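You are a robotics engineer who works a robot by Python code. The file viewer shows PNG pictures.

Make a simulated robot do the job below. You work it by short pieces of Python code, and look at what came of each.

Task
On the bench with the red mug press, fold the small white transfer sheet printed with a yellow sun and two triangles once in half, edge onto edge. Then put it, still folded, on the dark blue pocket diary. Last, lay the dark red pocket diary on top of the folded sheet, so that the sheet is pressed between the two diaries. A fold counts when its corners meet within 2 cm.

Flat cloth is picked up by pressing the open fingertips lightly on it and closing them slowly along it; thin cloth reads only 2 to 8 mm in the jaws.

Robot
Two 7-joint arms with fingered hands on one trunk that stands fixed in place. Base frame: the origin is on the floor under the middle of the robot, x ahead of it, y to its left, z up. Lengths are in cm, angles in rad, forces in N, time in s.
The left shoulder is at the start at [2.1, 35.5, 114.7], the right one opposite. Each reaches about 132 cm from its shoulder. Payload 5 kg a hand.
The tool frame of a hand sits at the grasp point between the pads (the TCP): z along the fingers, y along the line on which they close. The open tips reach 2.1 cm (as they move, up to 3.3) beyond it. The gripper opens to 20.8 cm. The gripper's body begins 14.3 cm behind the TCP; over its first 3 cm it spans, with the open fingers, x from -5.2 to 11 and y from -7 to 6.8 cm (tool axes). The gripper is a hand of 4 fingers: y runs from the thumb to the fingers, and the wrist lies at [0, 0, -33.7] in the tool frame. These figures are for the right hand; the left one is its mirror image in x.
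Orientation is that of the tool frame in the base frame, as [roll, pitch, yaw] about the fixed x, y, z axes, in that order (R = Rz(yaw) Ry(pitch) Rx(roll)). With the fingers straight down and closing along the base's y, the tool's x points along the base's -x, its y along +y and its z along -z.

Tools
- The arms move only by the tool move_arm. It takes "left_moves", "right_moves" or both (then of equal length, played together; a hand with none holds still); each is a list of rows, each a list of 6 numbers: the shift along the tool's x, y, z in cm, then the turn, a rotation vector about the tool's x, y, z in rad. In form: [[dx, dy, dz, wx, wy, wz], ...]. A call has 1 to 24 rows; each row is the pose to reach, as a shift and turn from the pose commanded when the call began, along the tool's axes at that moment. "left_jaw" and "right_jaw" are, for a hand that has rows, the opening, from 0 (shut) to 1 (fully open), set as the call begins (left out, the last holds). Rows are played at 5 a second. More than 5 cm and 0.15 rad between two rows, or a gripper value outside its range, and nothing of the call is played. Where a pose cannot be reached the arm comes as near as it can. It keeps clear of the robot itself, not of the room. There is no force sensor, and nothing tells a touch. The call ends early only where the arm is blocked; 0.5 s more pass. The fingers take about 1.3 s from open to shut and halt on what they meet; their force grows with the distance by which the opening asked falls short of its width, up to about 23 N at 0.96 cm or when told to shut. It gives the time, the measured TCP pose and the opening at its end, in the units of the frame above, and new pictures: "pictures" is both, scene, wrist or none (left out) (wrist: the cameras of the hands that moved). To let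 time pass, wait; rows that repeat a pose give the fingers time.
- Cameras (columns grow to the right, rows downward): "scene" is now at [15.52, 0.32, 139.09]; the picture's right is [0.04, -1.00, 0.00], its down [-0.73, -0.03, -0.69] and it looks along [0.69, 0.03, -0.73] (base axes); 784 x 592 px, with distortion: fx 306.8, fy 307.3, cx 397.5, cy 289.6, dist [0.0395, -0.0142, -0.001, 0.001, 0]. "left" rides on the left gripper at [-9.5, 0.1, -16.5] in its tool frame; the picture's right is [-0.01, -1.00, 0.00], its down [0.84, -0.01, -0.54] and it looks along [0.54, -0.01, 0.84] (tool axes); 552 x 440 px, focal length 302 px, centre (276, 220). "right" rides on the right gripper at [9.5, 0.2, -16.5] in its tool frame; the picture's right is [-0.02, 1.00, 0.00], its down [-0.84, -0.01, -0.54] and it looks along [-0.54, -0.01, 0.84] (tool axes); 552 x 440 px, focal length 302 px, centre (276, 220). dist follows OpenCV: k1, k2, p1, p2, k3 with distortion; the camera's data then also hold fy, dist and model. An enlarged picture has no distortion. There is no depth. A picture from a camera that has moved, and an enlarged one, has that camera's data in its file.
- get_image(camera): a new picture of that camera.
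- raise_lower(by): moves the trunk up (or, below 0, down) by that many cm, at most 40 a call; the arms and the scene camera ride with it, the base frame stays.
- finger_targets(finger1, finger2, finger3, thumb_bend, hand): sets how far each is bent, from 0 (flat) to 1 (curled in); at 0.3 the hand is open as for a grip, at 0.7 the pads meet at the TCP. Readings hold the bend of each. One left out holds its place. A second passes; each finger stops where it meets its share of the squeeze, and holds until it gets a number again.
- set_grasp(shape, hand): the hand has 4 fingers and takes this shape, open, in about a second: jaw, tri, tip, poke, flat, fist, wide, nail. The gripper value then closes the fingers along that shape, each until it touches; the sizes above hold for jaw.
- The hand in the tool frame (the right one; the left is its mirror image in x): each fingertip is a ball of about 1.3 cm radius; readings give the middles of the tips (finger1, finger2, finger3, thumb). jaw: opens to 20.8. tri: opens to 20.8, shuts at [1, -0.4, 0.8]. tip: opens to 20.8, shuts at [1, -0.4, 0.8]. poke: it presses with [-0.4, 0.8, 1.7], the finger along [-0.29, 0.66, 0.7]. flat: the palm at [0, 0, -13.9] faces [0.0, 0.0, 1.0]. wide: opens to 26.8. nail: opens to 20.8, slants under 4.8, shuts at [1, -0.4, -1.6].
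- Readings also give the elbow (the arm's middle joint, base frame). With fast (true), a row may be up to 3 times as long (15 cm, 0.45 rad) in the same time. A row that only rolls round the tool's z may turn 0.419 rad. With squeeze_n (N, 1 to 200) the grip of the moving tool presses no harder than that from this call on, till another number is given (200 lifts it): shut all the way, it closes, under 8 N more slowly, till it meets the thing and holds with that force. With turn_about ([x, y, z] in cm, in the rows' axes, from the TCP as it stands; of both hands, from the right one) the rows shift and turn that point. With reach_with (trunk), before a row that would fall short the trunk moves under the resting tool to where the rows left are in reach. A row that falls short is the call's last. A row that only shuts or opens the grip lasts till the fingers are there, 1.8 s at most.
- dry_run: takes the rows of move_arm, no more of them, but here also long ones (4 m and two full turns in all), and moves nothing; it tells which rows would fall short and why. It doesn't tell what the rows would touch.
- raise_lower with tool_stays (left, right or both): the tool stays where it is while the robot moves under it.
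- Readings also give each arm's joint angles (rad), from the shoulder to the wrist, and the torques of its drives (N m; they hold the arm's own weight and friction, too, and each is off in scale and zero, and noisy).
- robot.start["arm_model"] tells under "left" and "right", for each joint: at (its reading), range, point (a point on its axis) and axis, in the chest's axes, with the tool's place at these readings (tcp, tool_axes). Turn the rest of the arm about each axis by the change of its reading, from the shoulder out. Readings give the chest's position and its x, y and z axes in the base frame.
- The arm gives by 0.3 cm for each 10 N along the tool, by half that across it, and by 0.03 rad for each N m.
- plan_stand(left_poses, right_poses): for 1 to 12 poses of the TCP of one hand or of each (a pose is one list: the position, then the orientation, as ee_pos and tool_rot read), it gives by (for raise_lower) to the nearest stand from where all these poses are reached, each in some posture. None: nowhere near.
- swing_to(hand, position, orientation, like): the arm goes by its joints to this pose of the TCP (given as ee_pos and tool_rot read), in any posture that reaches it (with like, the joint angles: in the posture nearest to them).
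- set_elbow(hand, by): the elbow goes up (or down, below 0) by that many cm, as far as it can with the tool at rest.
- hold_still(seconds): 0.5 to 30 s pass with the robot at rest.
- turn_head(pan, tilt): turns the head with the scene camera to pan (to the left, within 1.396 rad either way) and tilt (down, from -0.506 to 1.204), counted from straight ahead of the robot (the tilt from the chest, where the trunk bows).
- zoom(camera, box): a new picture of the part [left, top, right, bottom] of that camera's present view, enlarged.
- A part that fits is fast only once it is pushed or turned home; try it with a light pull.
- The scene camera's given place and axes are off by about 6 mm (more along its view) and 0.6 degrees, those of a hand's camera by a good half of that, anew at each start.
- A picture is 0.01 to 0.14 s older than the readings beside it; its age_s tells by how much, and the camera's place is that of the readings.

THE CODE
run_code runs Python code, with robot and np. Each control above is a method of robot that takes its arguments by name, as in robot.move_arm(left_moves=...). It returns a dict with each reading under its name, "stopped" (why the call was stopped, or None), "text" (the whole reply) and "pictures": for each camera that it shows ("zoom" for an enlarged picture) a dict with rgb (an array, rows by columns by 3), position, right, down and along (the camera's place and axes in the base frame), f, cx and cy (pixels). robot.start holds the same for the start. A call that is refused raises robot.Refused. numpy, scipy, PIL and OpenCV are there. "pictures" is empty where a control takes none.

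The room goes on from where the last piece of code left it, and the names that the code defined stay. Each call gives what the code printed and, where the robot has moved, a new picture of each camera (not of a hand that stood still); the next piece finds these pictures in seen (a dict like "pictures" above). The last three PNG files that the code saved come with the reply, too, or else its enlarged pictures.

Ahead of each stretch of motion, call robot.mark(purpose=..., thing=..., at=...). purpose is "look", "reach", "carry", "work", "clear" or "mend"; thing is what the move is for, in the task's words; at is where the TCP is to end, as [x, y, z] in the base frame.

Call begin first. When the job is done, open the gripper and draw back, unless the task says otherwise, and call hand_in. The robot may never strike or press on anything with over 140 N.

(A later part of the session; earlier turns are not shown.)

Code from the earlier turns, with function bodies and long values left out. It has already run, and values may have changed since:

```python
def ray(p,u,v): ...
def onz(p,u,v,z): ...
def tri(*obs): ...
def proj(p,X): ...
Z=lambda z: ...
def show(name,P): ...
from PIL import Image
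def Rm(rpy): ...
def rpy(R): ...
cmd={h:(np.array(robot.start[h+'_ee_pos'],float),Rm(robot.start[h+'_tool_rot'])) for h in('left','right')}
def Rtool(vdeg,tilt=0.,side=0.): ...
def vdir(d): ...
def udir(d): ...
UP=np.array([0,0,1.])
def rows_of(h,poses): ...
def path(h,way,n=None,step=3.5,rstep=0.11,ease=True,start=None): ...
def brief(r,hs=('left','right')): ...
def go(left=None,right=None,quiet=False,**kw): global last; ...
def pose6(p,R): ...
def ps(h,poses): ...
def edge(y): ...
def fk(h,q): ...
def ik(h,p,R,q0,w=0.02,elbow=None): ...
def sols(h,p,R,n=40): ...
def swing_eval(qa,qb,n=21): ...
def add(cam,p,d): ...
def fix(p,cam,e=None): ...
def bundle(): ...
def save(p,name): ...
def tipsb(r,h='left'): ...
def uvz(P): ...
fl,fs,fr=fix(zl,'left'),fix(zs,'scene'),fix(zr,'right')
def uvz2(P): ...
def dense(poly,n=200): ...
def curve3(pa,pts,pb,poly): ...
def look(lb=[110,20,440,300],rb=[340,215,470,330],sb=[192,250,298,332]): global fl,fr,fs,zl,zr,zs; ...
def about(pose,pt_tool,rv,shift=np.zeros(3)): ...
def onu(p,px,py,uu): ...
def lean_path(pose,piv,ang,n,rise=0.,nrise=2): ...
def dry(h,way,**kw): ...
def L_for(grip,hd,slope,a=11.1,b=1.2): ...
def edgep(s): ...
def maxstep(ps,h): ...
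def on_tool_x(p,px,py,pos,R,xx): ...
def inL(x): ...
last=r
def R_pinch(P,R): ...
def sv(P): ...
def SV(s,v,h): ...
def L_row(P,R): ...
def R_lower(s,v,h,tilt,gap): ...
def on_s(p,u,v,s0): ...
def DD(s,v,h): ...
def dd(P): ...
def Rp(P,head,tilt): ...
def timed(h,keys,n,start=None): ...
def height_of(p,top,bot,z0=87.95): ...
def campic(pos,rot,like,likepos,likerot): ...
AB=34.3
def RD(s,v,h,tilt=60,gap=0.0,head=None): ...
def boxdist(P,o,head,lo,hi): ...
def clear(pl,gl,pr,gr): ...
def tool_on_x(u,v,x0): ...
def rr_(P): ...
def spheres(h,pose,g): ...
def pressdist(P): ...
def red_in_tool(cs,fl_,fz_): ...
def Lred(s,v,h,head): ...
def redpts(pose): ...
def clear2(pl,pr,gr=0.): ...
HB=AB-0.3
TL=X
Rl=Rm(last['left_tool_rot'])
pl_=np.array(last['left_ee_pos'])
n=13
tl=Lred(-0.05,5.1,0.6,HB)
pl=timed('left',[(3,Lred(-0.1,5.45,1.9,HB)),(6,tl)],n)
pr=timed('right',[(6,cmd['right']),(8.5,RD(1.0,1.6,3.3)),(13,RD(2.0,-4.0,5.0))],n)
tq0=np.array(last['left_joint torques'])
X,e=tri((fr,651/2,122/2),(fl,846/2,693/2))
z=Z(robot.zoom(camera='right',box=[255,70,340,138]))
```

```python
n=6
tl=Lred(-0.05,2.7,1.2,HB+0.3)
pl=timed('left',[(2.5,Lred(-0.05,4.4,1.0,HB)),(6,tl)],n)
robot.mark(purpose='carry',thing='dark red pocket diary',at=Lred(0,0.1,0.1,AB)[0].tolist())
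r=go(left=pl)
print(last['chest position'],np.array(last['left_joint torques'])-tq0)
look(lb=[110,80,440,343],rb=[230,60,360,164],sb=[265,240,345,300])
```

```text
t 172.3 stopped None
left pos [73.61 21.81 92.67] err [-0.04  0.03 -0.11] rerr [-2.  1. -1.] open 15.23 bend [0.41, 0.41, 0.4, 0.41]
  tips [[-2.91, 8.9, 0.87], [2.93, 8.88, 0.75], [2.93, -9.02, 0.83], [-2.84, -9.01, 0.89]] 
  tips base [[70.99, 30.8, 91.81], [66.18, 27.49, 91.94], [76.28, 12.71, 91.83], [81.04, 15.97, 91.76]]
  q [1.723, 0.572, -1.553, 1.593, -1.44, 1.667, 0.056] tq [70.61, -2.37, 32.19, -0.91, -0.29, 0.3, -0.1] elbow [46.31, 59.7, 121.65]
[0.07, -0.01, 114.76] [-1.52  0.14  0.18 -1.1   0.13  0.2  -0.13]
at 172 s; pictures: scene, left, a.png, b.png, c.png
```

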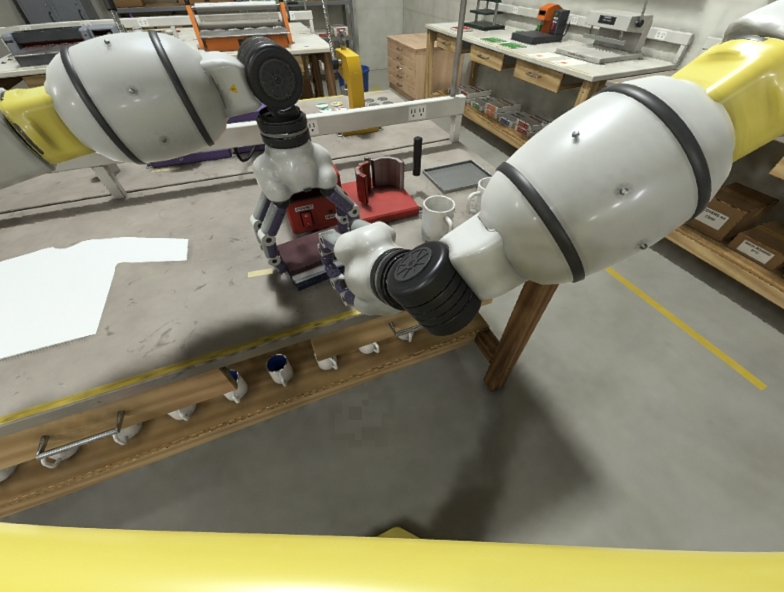

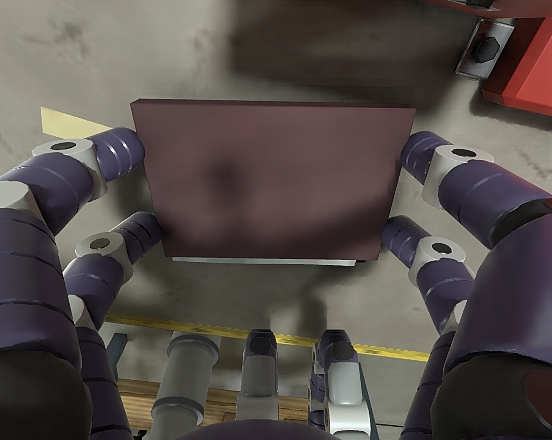

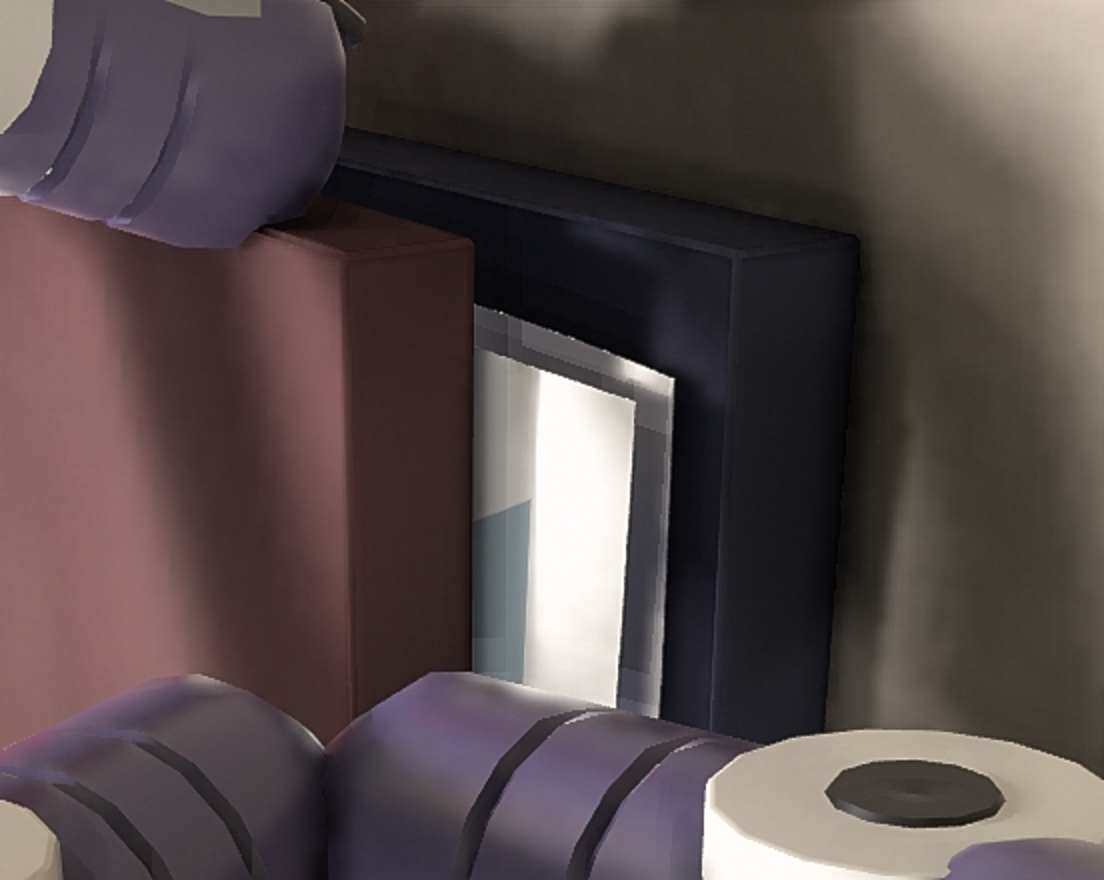

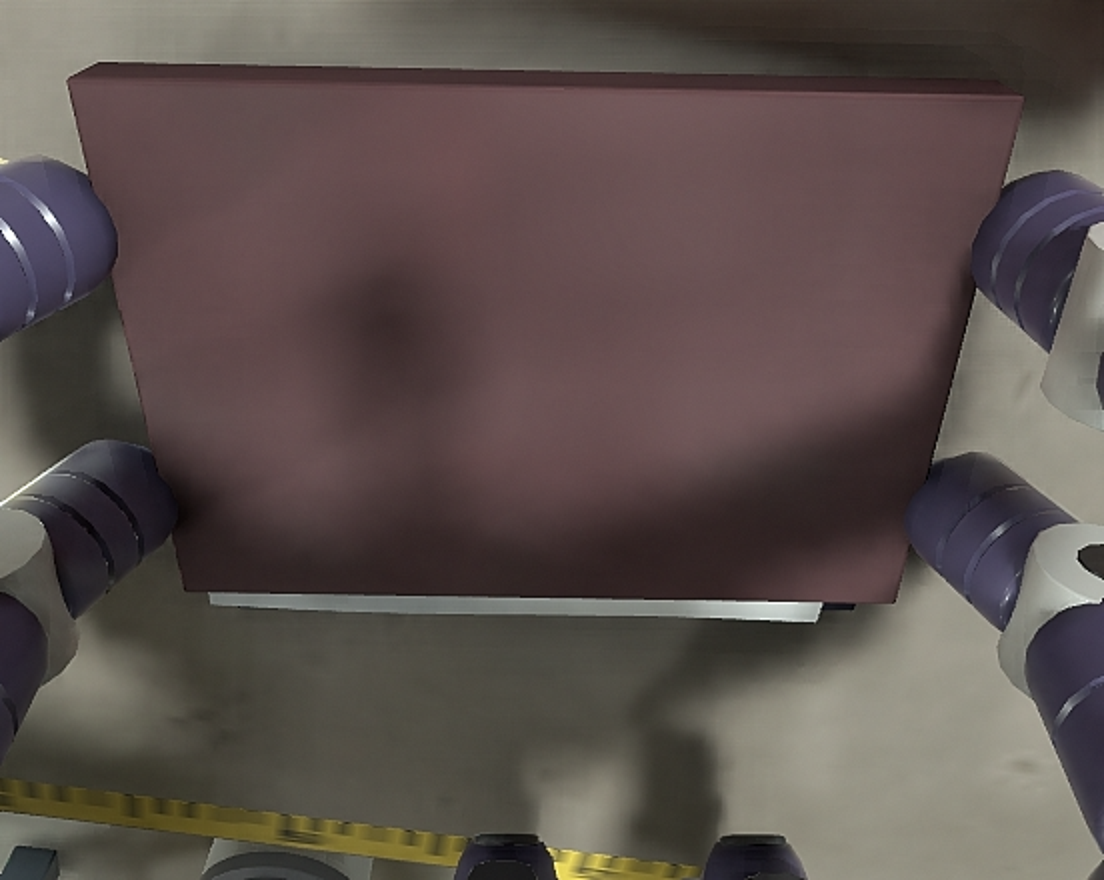

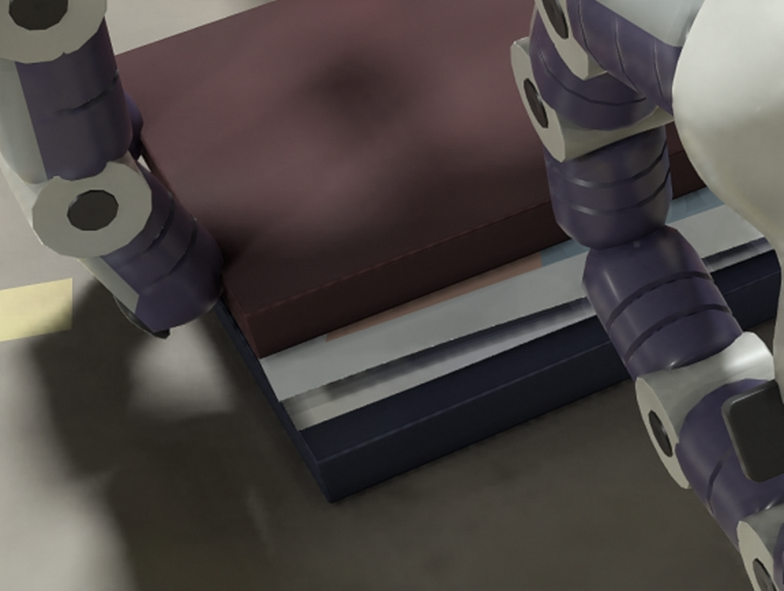

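```python
X,e=tri((fs,279,402),(fl,210/2,604/2)); print('sheet topL',dd(X),e)
print('botL',dd(onz(fs,298,432,89.4)))
X,e=tri((fr,636/2,402/2),(fl,817/2,622/2)); print('sheet topR',dd(X),e)
print('botR',dd(onz(fr,675/2,379/2,89.7)))
print('blue NL',dd(onz(fs,324,464,89.3)))
X,e=tri((fr,738/2,254/2),(fl,855/2,609/2)); print('blue NR',dd(X),e)
X,e=tri((fs,245,312),(fl,184/2,590/2)); print('red NL top',dd(X),e)
X,e=tri((fr,349/2,258/2),(fl,895/2,603/2)); print('red NR top',dd(X),e)
```

```text
sheet topL [-8.11  1.37  1.29] [0.0, 0.0]
botL [-7.92  1.45  0.15]
sheet topR [6.7  0.85 1.12] [0.07, 0.07]
botR [6.68 1.18 0.45]
blue NL [-7.76  0.26  0.05]
blue NR [7.89 0.58 0.3 ] [0.08, 0.08]
red NL top [-7.98  2.99  2.72] [0.02, 0.02]
red NR top [7.74 2.96 2.85] [0.06, 0.06]
at 172 s; pictures: none, as the robot has not moved
```

```python
n=10
HF=AB+0.7
tl=Lred(-0.02,0.15,0.0,HF)
pl=timed('left',[(5.5,Lred(-0.02,0.2,1.15,HF)),(10,tl)],n)
robot.mark(purpose='carry',thing='dark red pocket diary',at=tl[0].tolist())
r=go(left=pl)
print(last['chest position'],np.array(last['left_joint torques'])-tq0)
look(lb=[110,80,440,343],rb=[230,60,360,164],sb=[265,240,345,300])
```

```text
t 174.6 stopped None
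left pos [71.56 20.36 91.56] err [ 0.01  0.04 -0.02] rerr [-2.  4.  2.] open 15.22 bend [0.41, 0.41, 0.4, 0.41]
  tips [[-2.91, 8.9, 0.87], [2.93, 8.88, 0.75], [2.93, -9.02, 0.83], [-2.84, -9.01, 0.89]] 
  tips base [[68.86, 29.32, 90.69], [64.08, 25.97, 90.84], [74.31, 11.28, 90.73], [79.04, 14.59, 90.64]]
  q [1.712, 0.572, -1.553, 1.649, -1.445, 1.655, 0.12] tq [68.43, -3.25, 32.21, -0.54, -0.39, 0.03, -0.05] elbow [46.44, 60.04, 121.17]
[0.06, -0.0, 114.76] [-3.7  -0.74  0.2  -0.73  0.03 -0.07 -0.08]
at 175 s; pictures: scene, left, a.png, b.png, c.png
```

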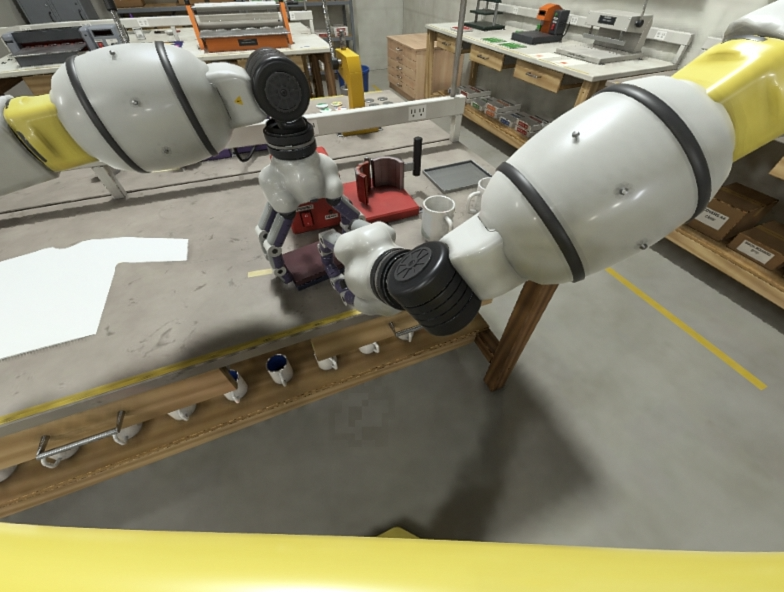

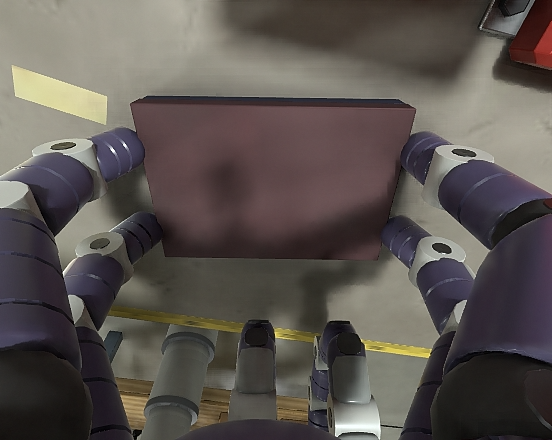

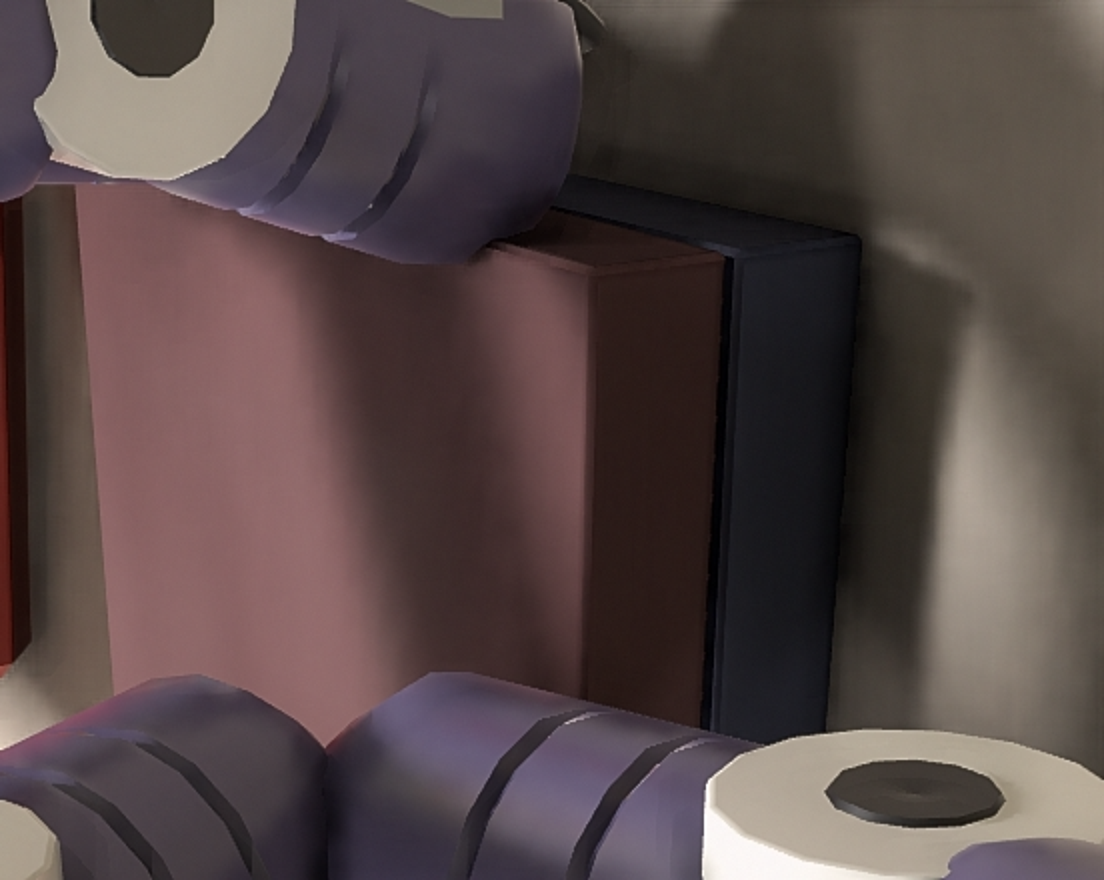

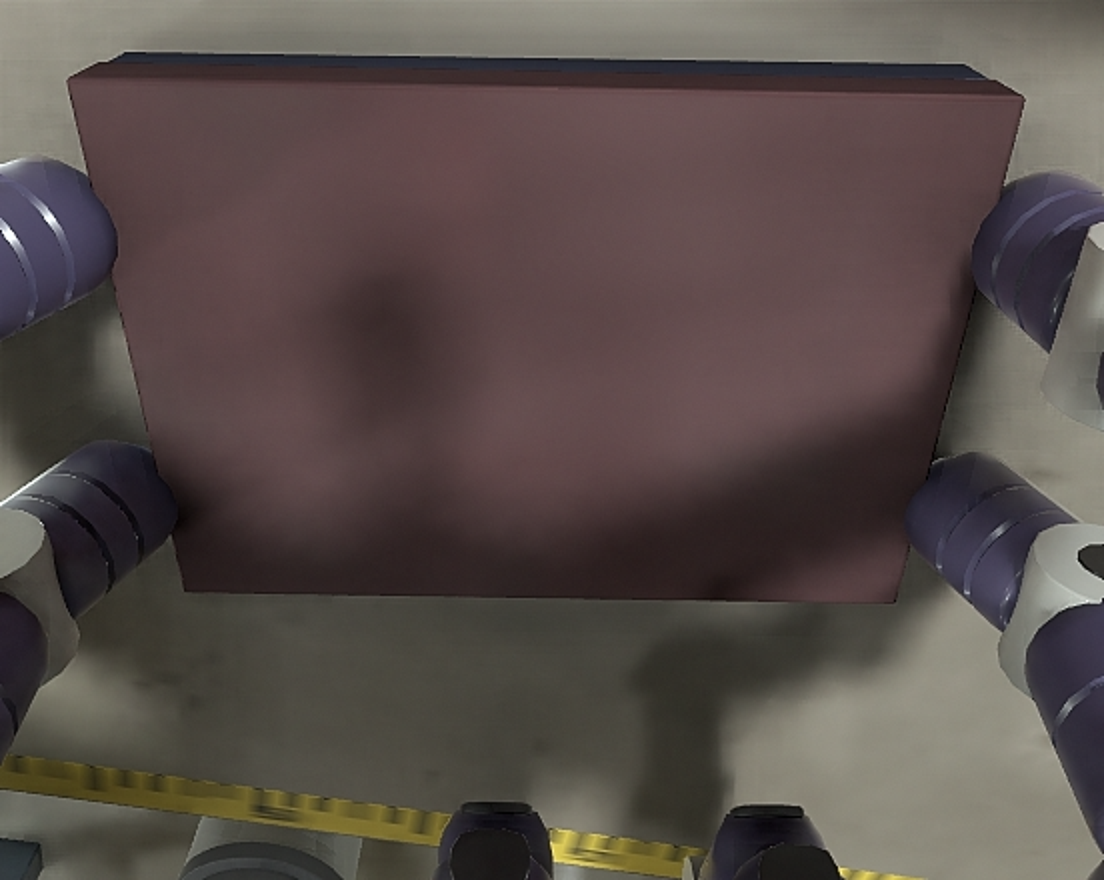

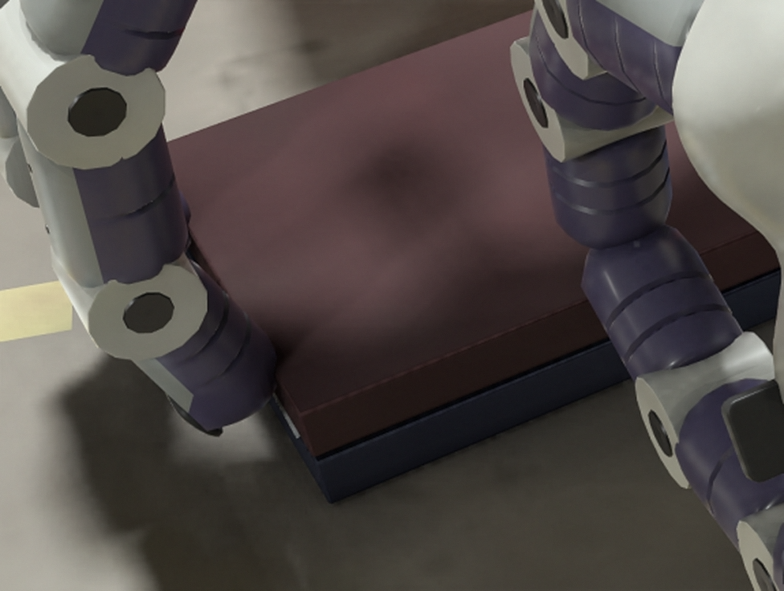

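```python
n=16
p0,R0=cmd['left']; q0,Q0=cmd['right']
kl=[(4,(p0-0.05*UP,R0)),(8,(p0+5.5*UP-0.3*vdir(AB),R0)),(16,(np.array([62.0,35.0,107.0]),Rtool(AB-90+5)))]
kr=[(4,(q0+5*UP-4.5*vdir(AB),Q0)),(13,(np.array([56.0,0.0,107.0]),Rtool(AB-4,50)))]
pl=timed('left',kl,n); pr=timed('right',kr,n)
print(maxstep(pl,'left'),maxstep(pr,'right')); print(dry('left',pl)); print(dry('right',pr))
for rate in(6,16):
    out=[]
    for i in range(n):
        j=max(i-1,0); a=pl[j] if i else cmd['left']; b=pr[j] if i else cmd['right']
        gr=min(20.8,(i+1)*0.2*rate); gl=min(20.8,15.3+(i+1)*0.2*rate)
        c=clear(a,gl,b,gr); low=min(s[2]-r_-87.95 for s,r_ in spheres('right',b,gr))
        out.append((c[0],c[1],round(low,1)))
    print(np.array(out).T)
```

```text
(np.float64(3.582099206548571), 0.01377855632140845) (np.float64(2.2262547008599975), 0.031195224486199054)
every row is in reach
every row is in reach
[[ 3.4  3.2  3.1  3.2  3.6  4.3  5.3  6.4  7.5  8.7 10.4 11.8 12.6 13.8 15.  15.8]
 [ 5.1  5.1  5.1  5.1  5.1  5.6  6.8  8.4  8.7  8.8  9.   9.3  9.8 10.1 10.5 11. ]
 [ 2.8  3.   4.   5.3  6.3  6.9  7.5  8.2  9.   9.6  9.9 10.  10.   9.7  9.2  8.8]]
[[ 2.8  2.1  1.2  0.9  0.3  0.3  1.   2.3  3.6  5.2  7.5  9.9 11.6 12.9 14.4 15.6]
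 [ 5.1  5.1  5.1  5.1  5.1  5.6  6.8  8.4  8.7  8.8  9.   9.3  9.8 10.1 10.5 11. ]
 [ 2.1  1.7  2.2  2.9  3.   2.5  2.9  4.   5.   6.   6.8  7.5  8.   8.1  8.1  8.1]]
at 175 s; pictures: scene
```

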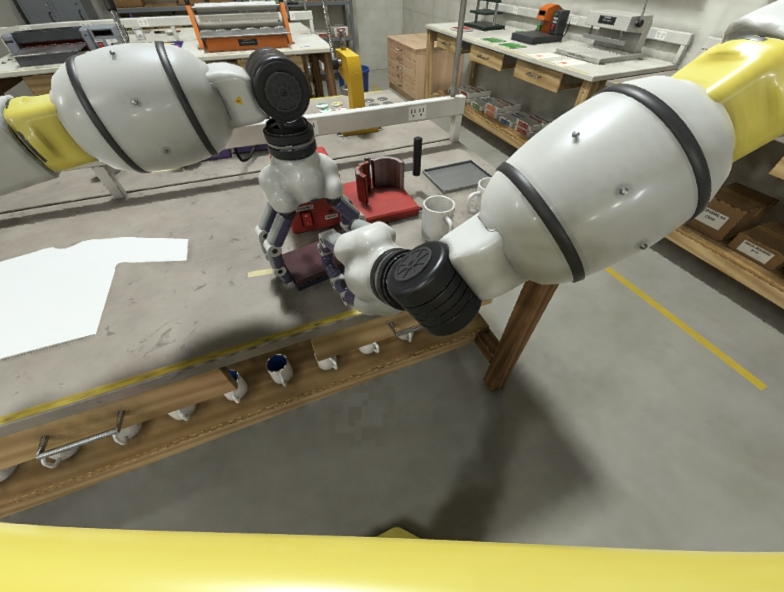

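```python
kr=[(4,(q0+4.6*UP-8.5*vdir(AB),Q0)),(13,(np.array([53.0,-1.0,107.0]),Rtool(AB-4,52)))]
kl=[(4,(p0-0.05*UP,R0)),(8,(p0+5.5*UP-0.2*vdir(AB),R0)),(17,(np.array([63.0,36.0,107.0]),Rtool(AB-90+5)))]
n=17
pl=timed('left',kl,n); pr=timed('right',kr,n)
print(maxstep(pl,'left'),maxstep(pr,'right')); dl,dr=dry('left',pl),dry('right',pr); print(dl,dr)
out=[]
for i in range(n):
    j=max(i-1,0); a=pl[j] if i else cmd['left']; b=pr[j] if i else cmd['right']
    gr=min(20.8,(i+1)*0.2*16); gl=min(20.8,15.3+(i+1)*0.2*16)
    c=clear(a,gl,b,gr); out.append((c[0],c[1],round(min(s[2]-r_-87.95 for s,r_ in spheres('right',b,gr)),1)))
out=np.array(out); print(out.T)
assert out.min()>1.4 and dl.startswith('every') and dr.startswith('every')
robot.mark(purpose='clear',thing='dark red pocket diary',at=pl[-1][0].tolist())
r=go(left=pl,right=pr,left_jaw=1.0,right_jaw=1.0)
z=Z(robot.zoom(camera='scene',box=[270,230,380,313])); save(z,'c.png'); fz=fix(z,'scene')
```

```text
(np.float64(3.248525551444682), 0.012456718927471194) (np.float64(3.221606375805419), 0.02590655148539105)
every row is in reach every row is in reach
[[ 2.8  2.6  3.   3.9  4.3  4.6  5.3  6.6  7.7  9.  10.6 12.7 14.8 15.9 17.  18.3 19.2]
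 [ 5.1  5.1  5.1  5.1  5.1  5.6  6.8  8.4  8.6  8.6  8.6  8.7  9.   9.1  9.3  9.5  9.9]
 [ 2.1  1.7  2.   2.5  2.6  2.1  2.5  3.6  4.7  5.7  6.6  7.3  7.7  7.9  7.9  7.9  7.9]]
t 178.6 stopped None
left pos [ 63.12  36.05 107.18] err [0.12 0.05 0.18] rerr [ 1. -2.  4.] open 20.78 bend [0.3, 0.3, 0.3, 0.3]
  tips [[-2.87, 11.69, 0.95], [2.91, 11.72, 0.76], [2.89, -11.65, 0.81], [-2.9, -11.69, 0.86]] 
  tips base [[57.99, 46.94, 106.23], [53.48, 43.32, 106.41], [68.22, 25.18, 106.37], [72.74, 28.8, 106.33]]
  q [1.934, 0.866, -1.513, 1.813, -1.258, 1.831, 0.108] tq [57.34, -10.14, 28.6, -4.66, -0.38, 0.23, 0.01] elbow [35.77, 71.64, 127.63]
right pos [ 53.24  -0.91 107.08] err [0.24 0.09 0.08] rerr [-3.  1.  2.] open 20.76 bend [0.3, 0.3, 0.3, 0.3]
  tips [[2.9, 11.69, 0.8], [-2.95, 11.74, 0.82], [-2.94, -11.69, 0.85], [2.85, -11.63, 0.79]] 
  tips base [[48.99, -6.72, 97.39], [46.04, -1.68, 97.35], [58.59, 5.59, 115.75], [61.43, 0.54, 115.73]]
  q [2.513, 0.454, -2.023, 2.512, -2.098, 0.909, 1.854] tq [36.09, 0.1, 9.69, -23.73, -2.77, 1.07, -0.02] elbow [31.23, -55.04, 151.8]
at 179 s; pictures: scene, right, left, c.png
```

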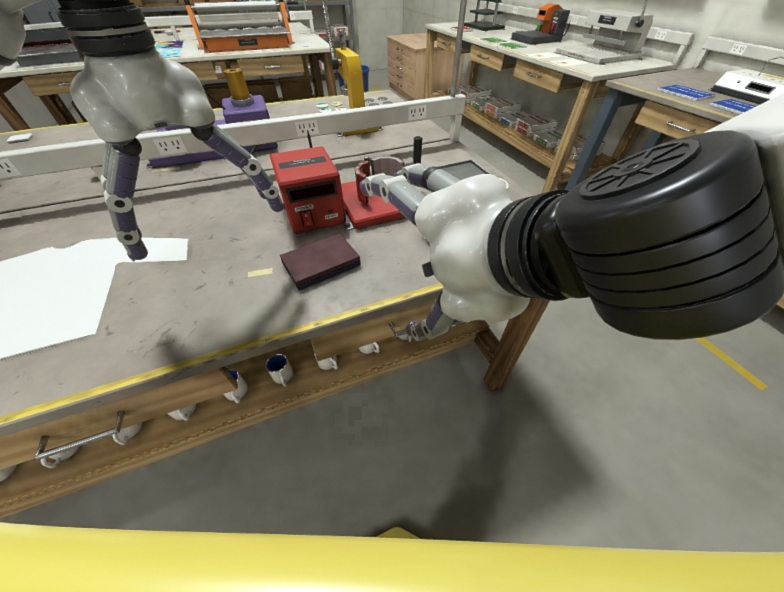

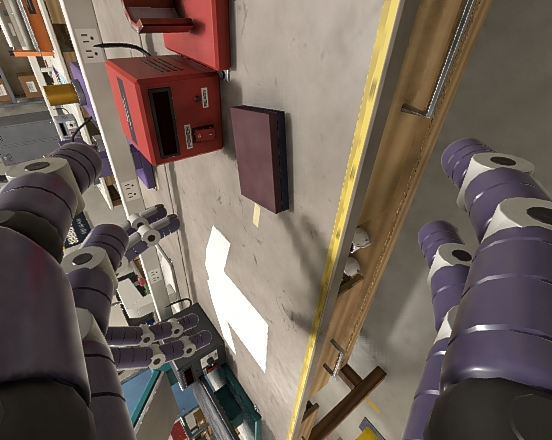

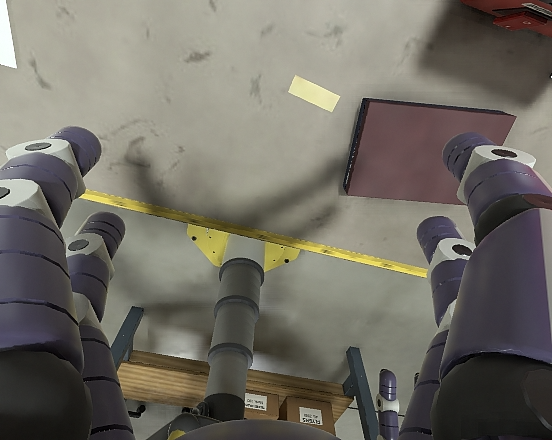

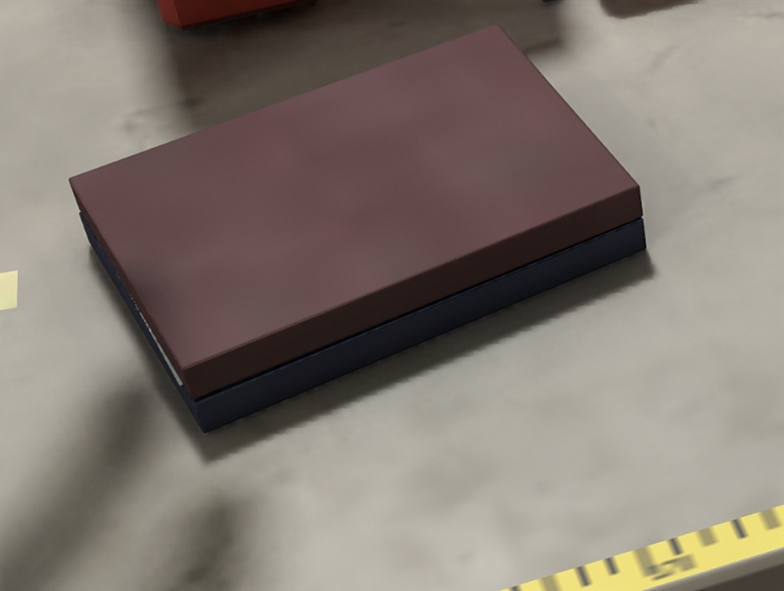

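```python
b=Z(robot.zoom(camera='left',box=[300,90,430,210])); Image.fromarray(b['rgb']).resize((1104,880)).save('b.png')
a=Z(robot.zoom(camera='right',box=[170,90,320,225])); Image.fromarray(a['rgb']).resize((1104,880)).save('a.png')
s0=robot.start['pictures']['scene']['rgb'][120:380,0:540]; s1=robot.get_image(camera='scene')['pictures']['scene']['rgb'][120:380,0:540]
Image.fromarray(np.vstack([s0,s1])).resize((1080,1040),Image.LANCZOS).save('c.png')
print([dd(onz(fz,u,v,87.95)) for u,v in ((206,433),(647,249))],[dd(onz(fz,u,v,90.65)) for u,v in ((184,369),(639,185),(499,26),(69,179))])
print(height_of(fz,(184,369),(206,433)),height_of(fz,(639,185),(647,249)))
```

```text
[array([-7.84,  0.38, -1.3 ]), array([ 8.07,  0.55, -1.3 ])] [array([-7.82,  0.59,  1.4 ]), array([8.14, 0.77, 1.4 ]), array([ 8. , 11.4,  1.4]), array([-7.94, 11.39,  1.4 ])]
2.8899633457089067 2.887749024639888
at 179 s; pictures: b.png, a.png, c.png
```

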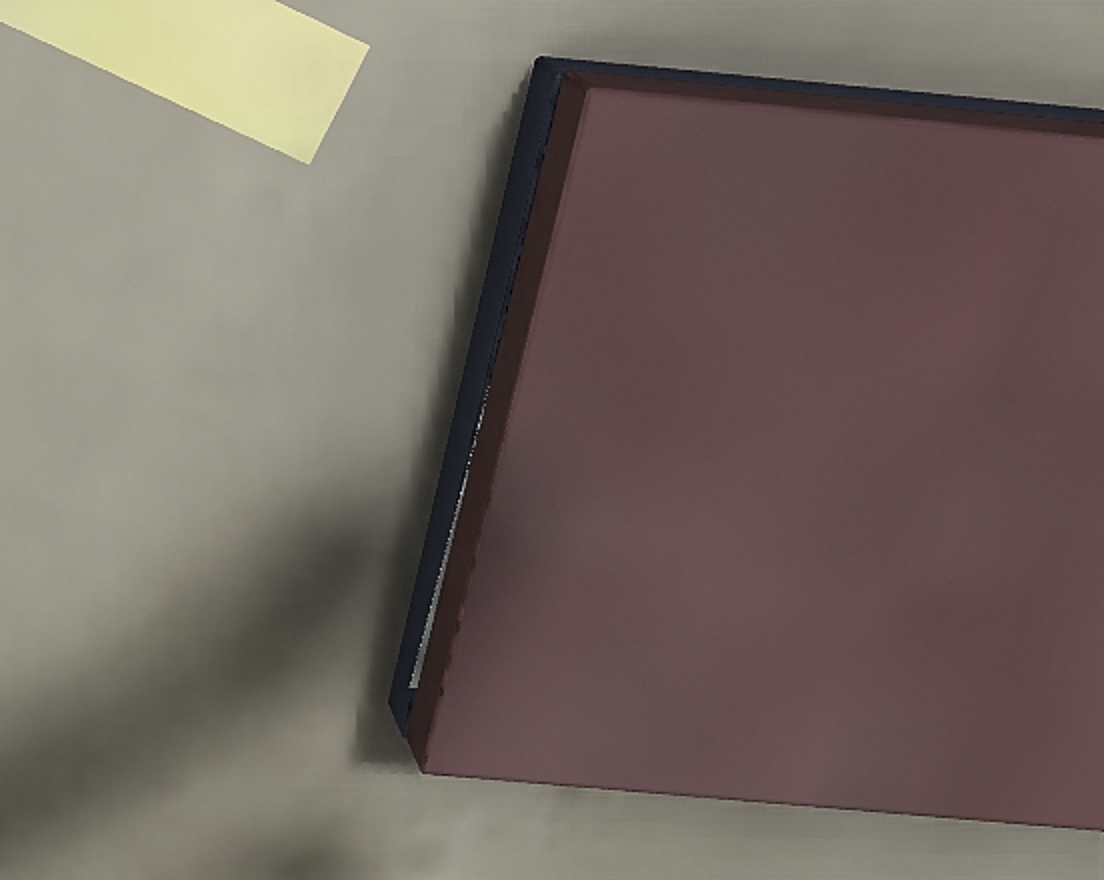

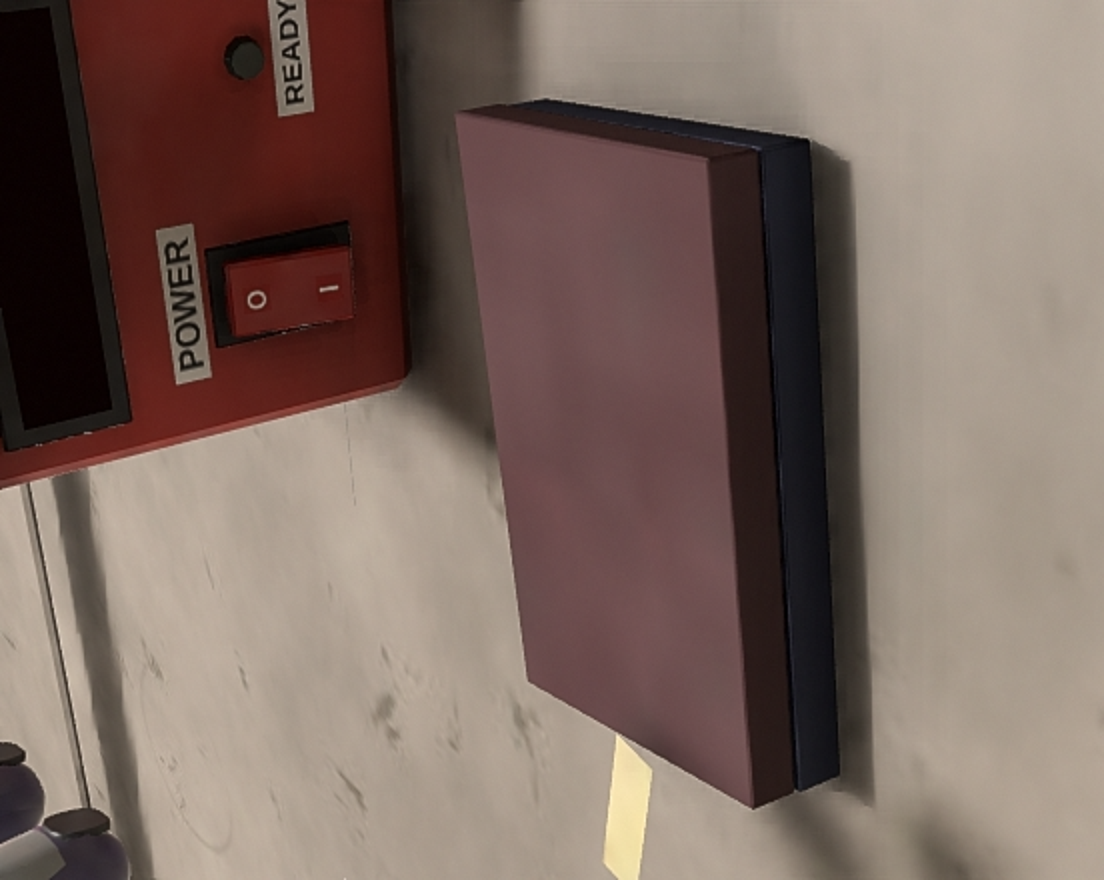

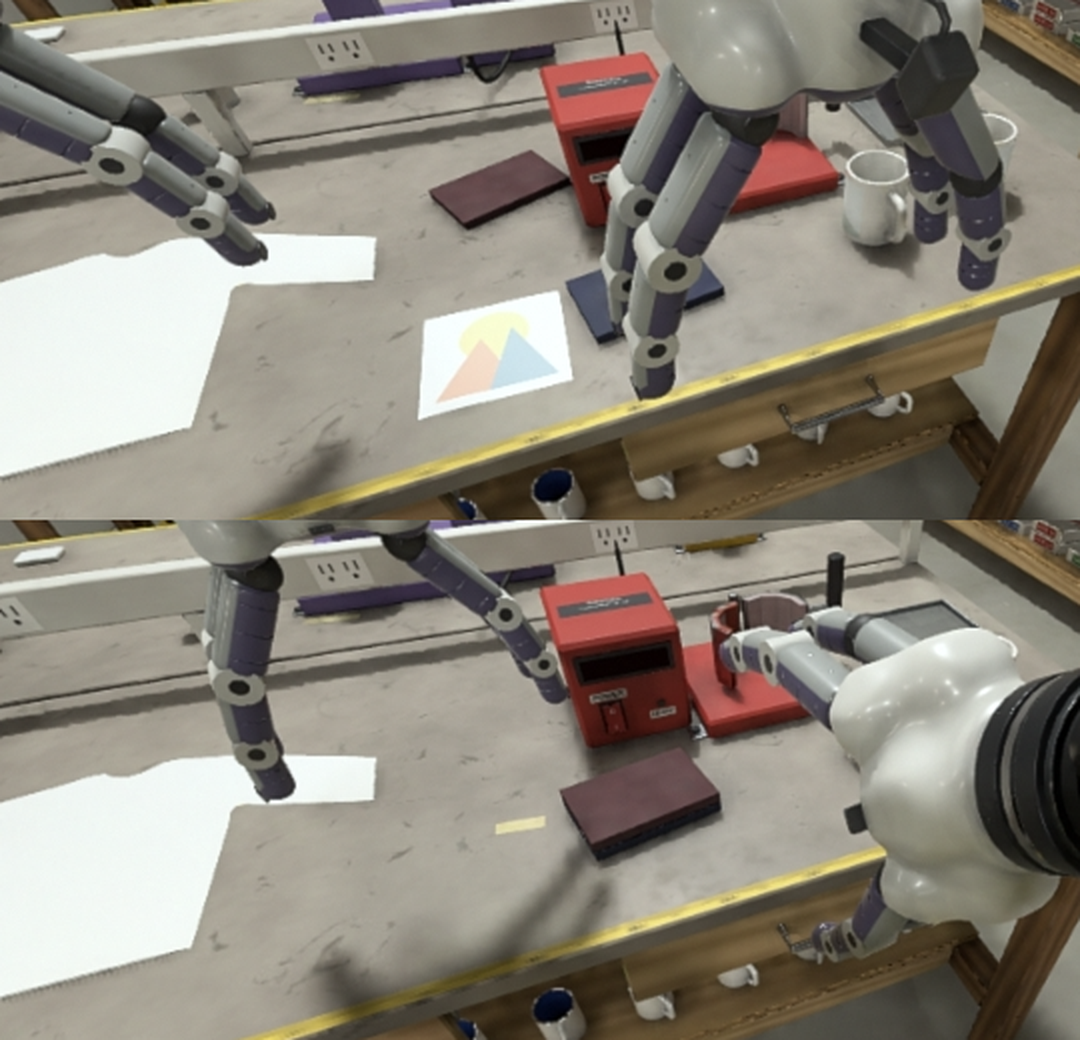

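Request:
hand_in()

```text
Handed in.
```

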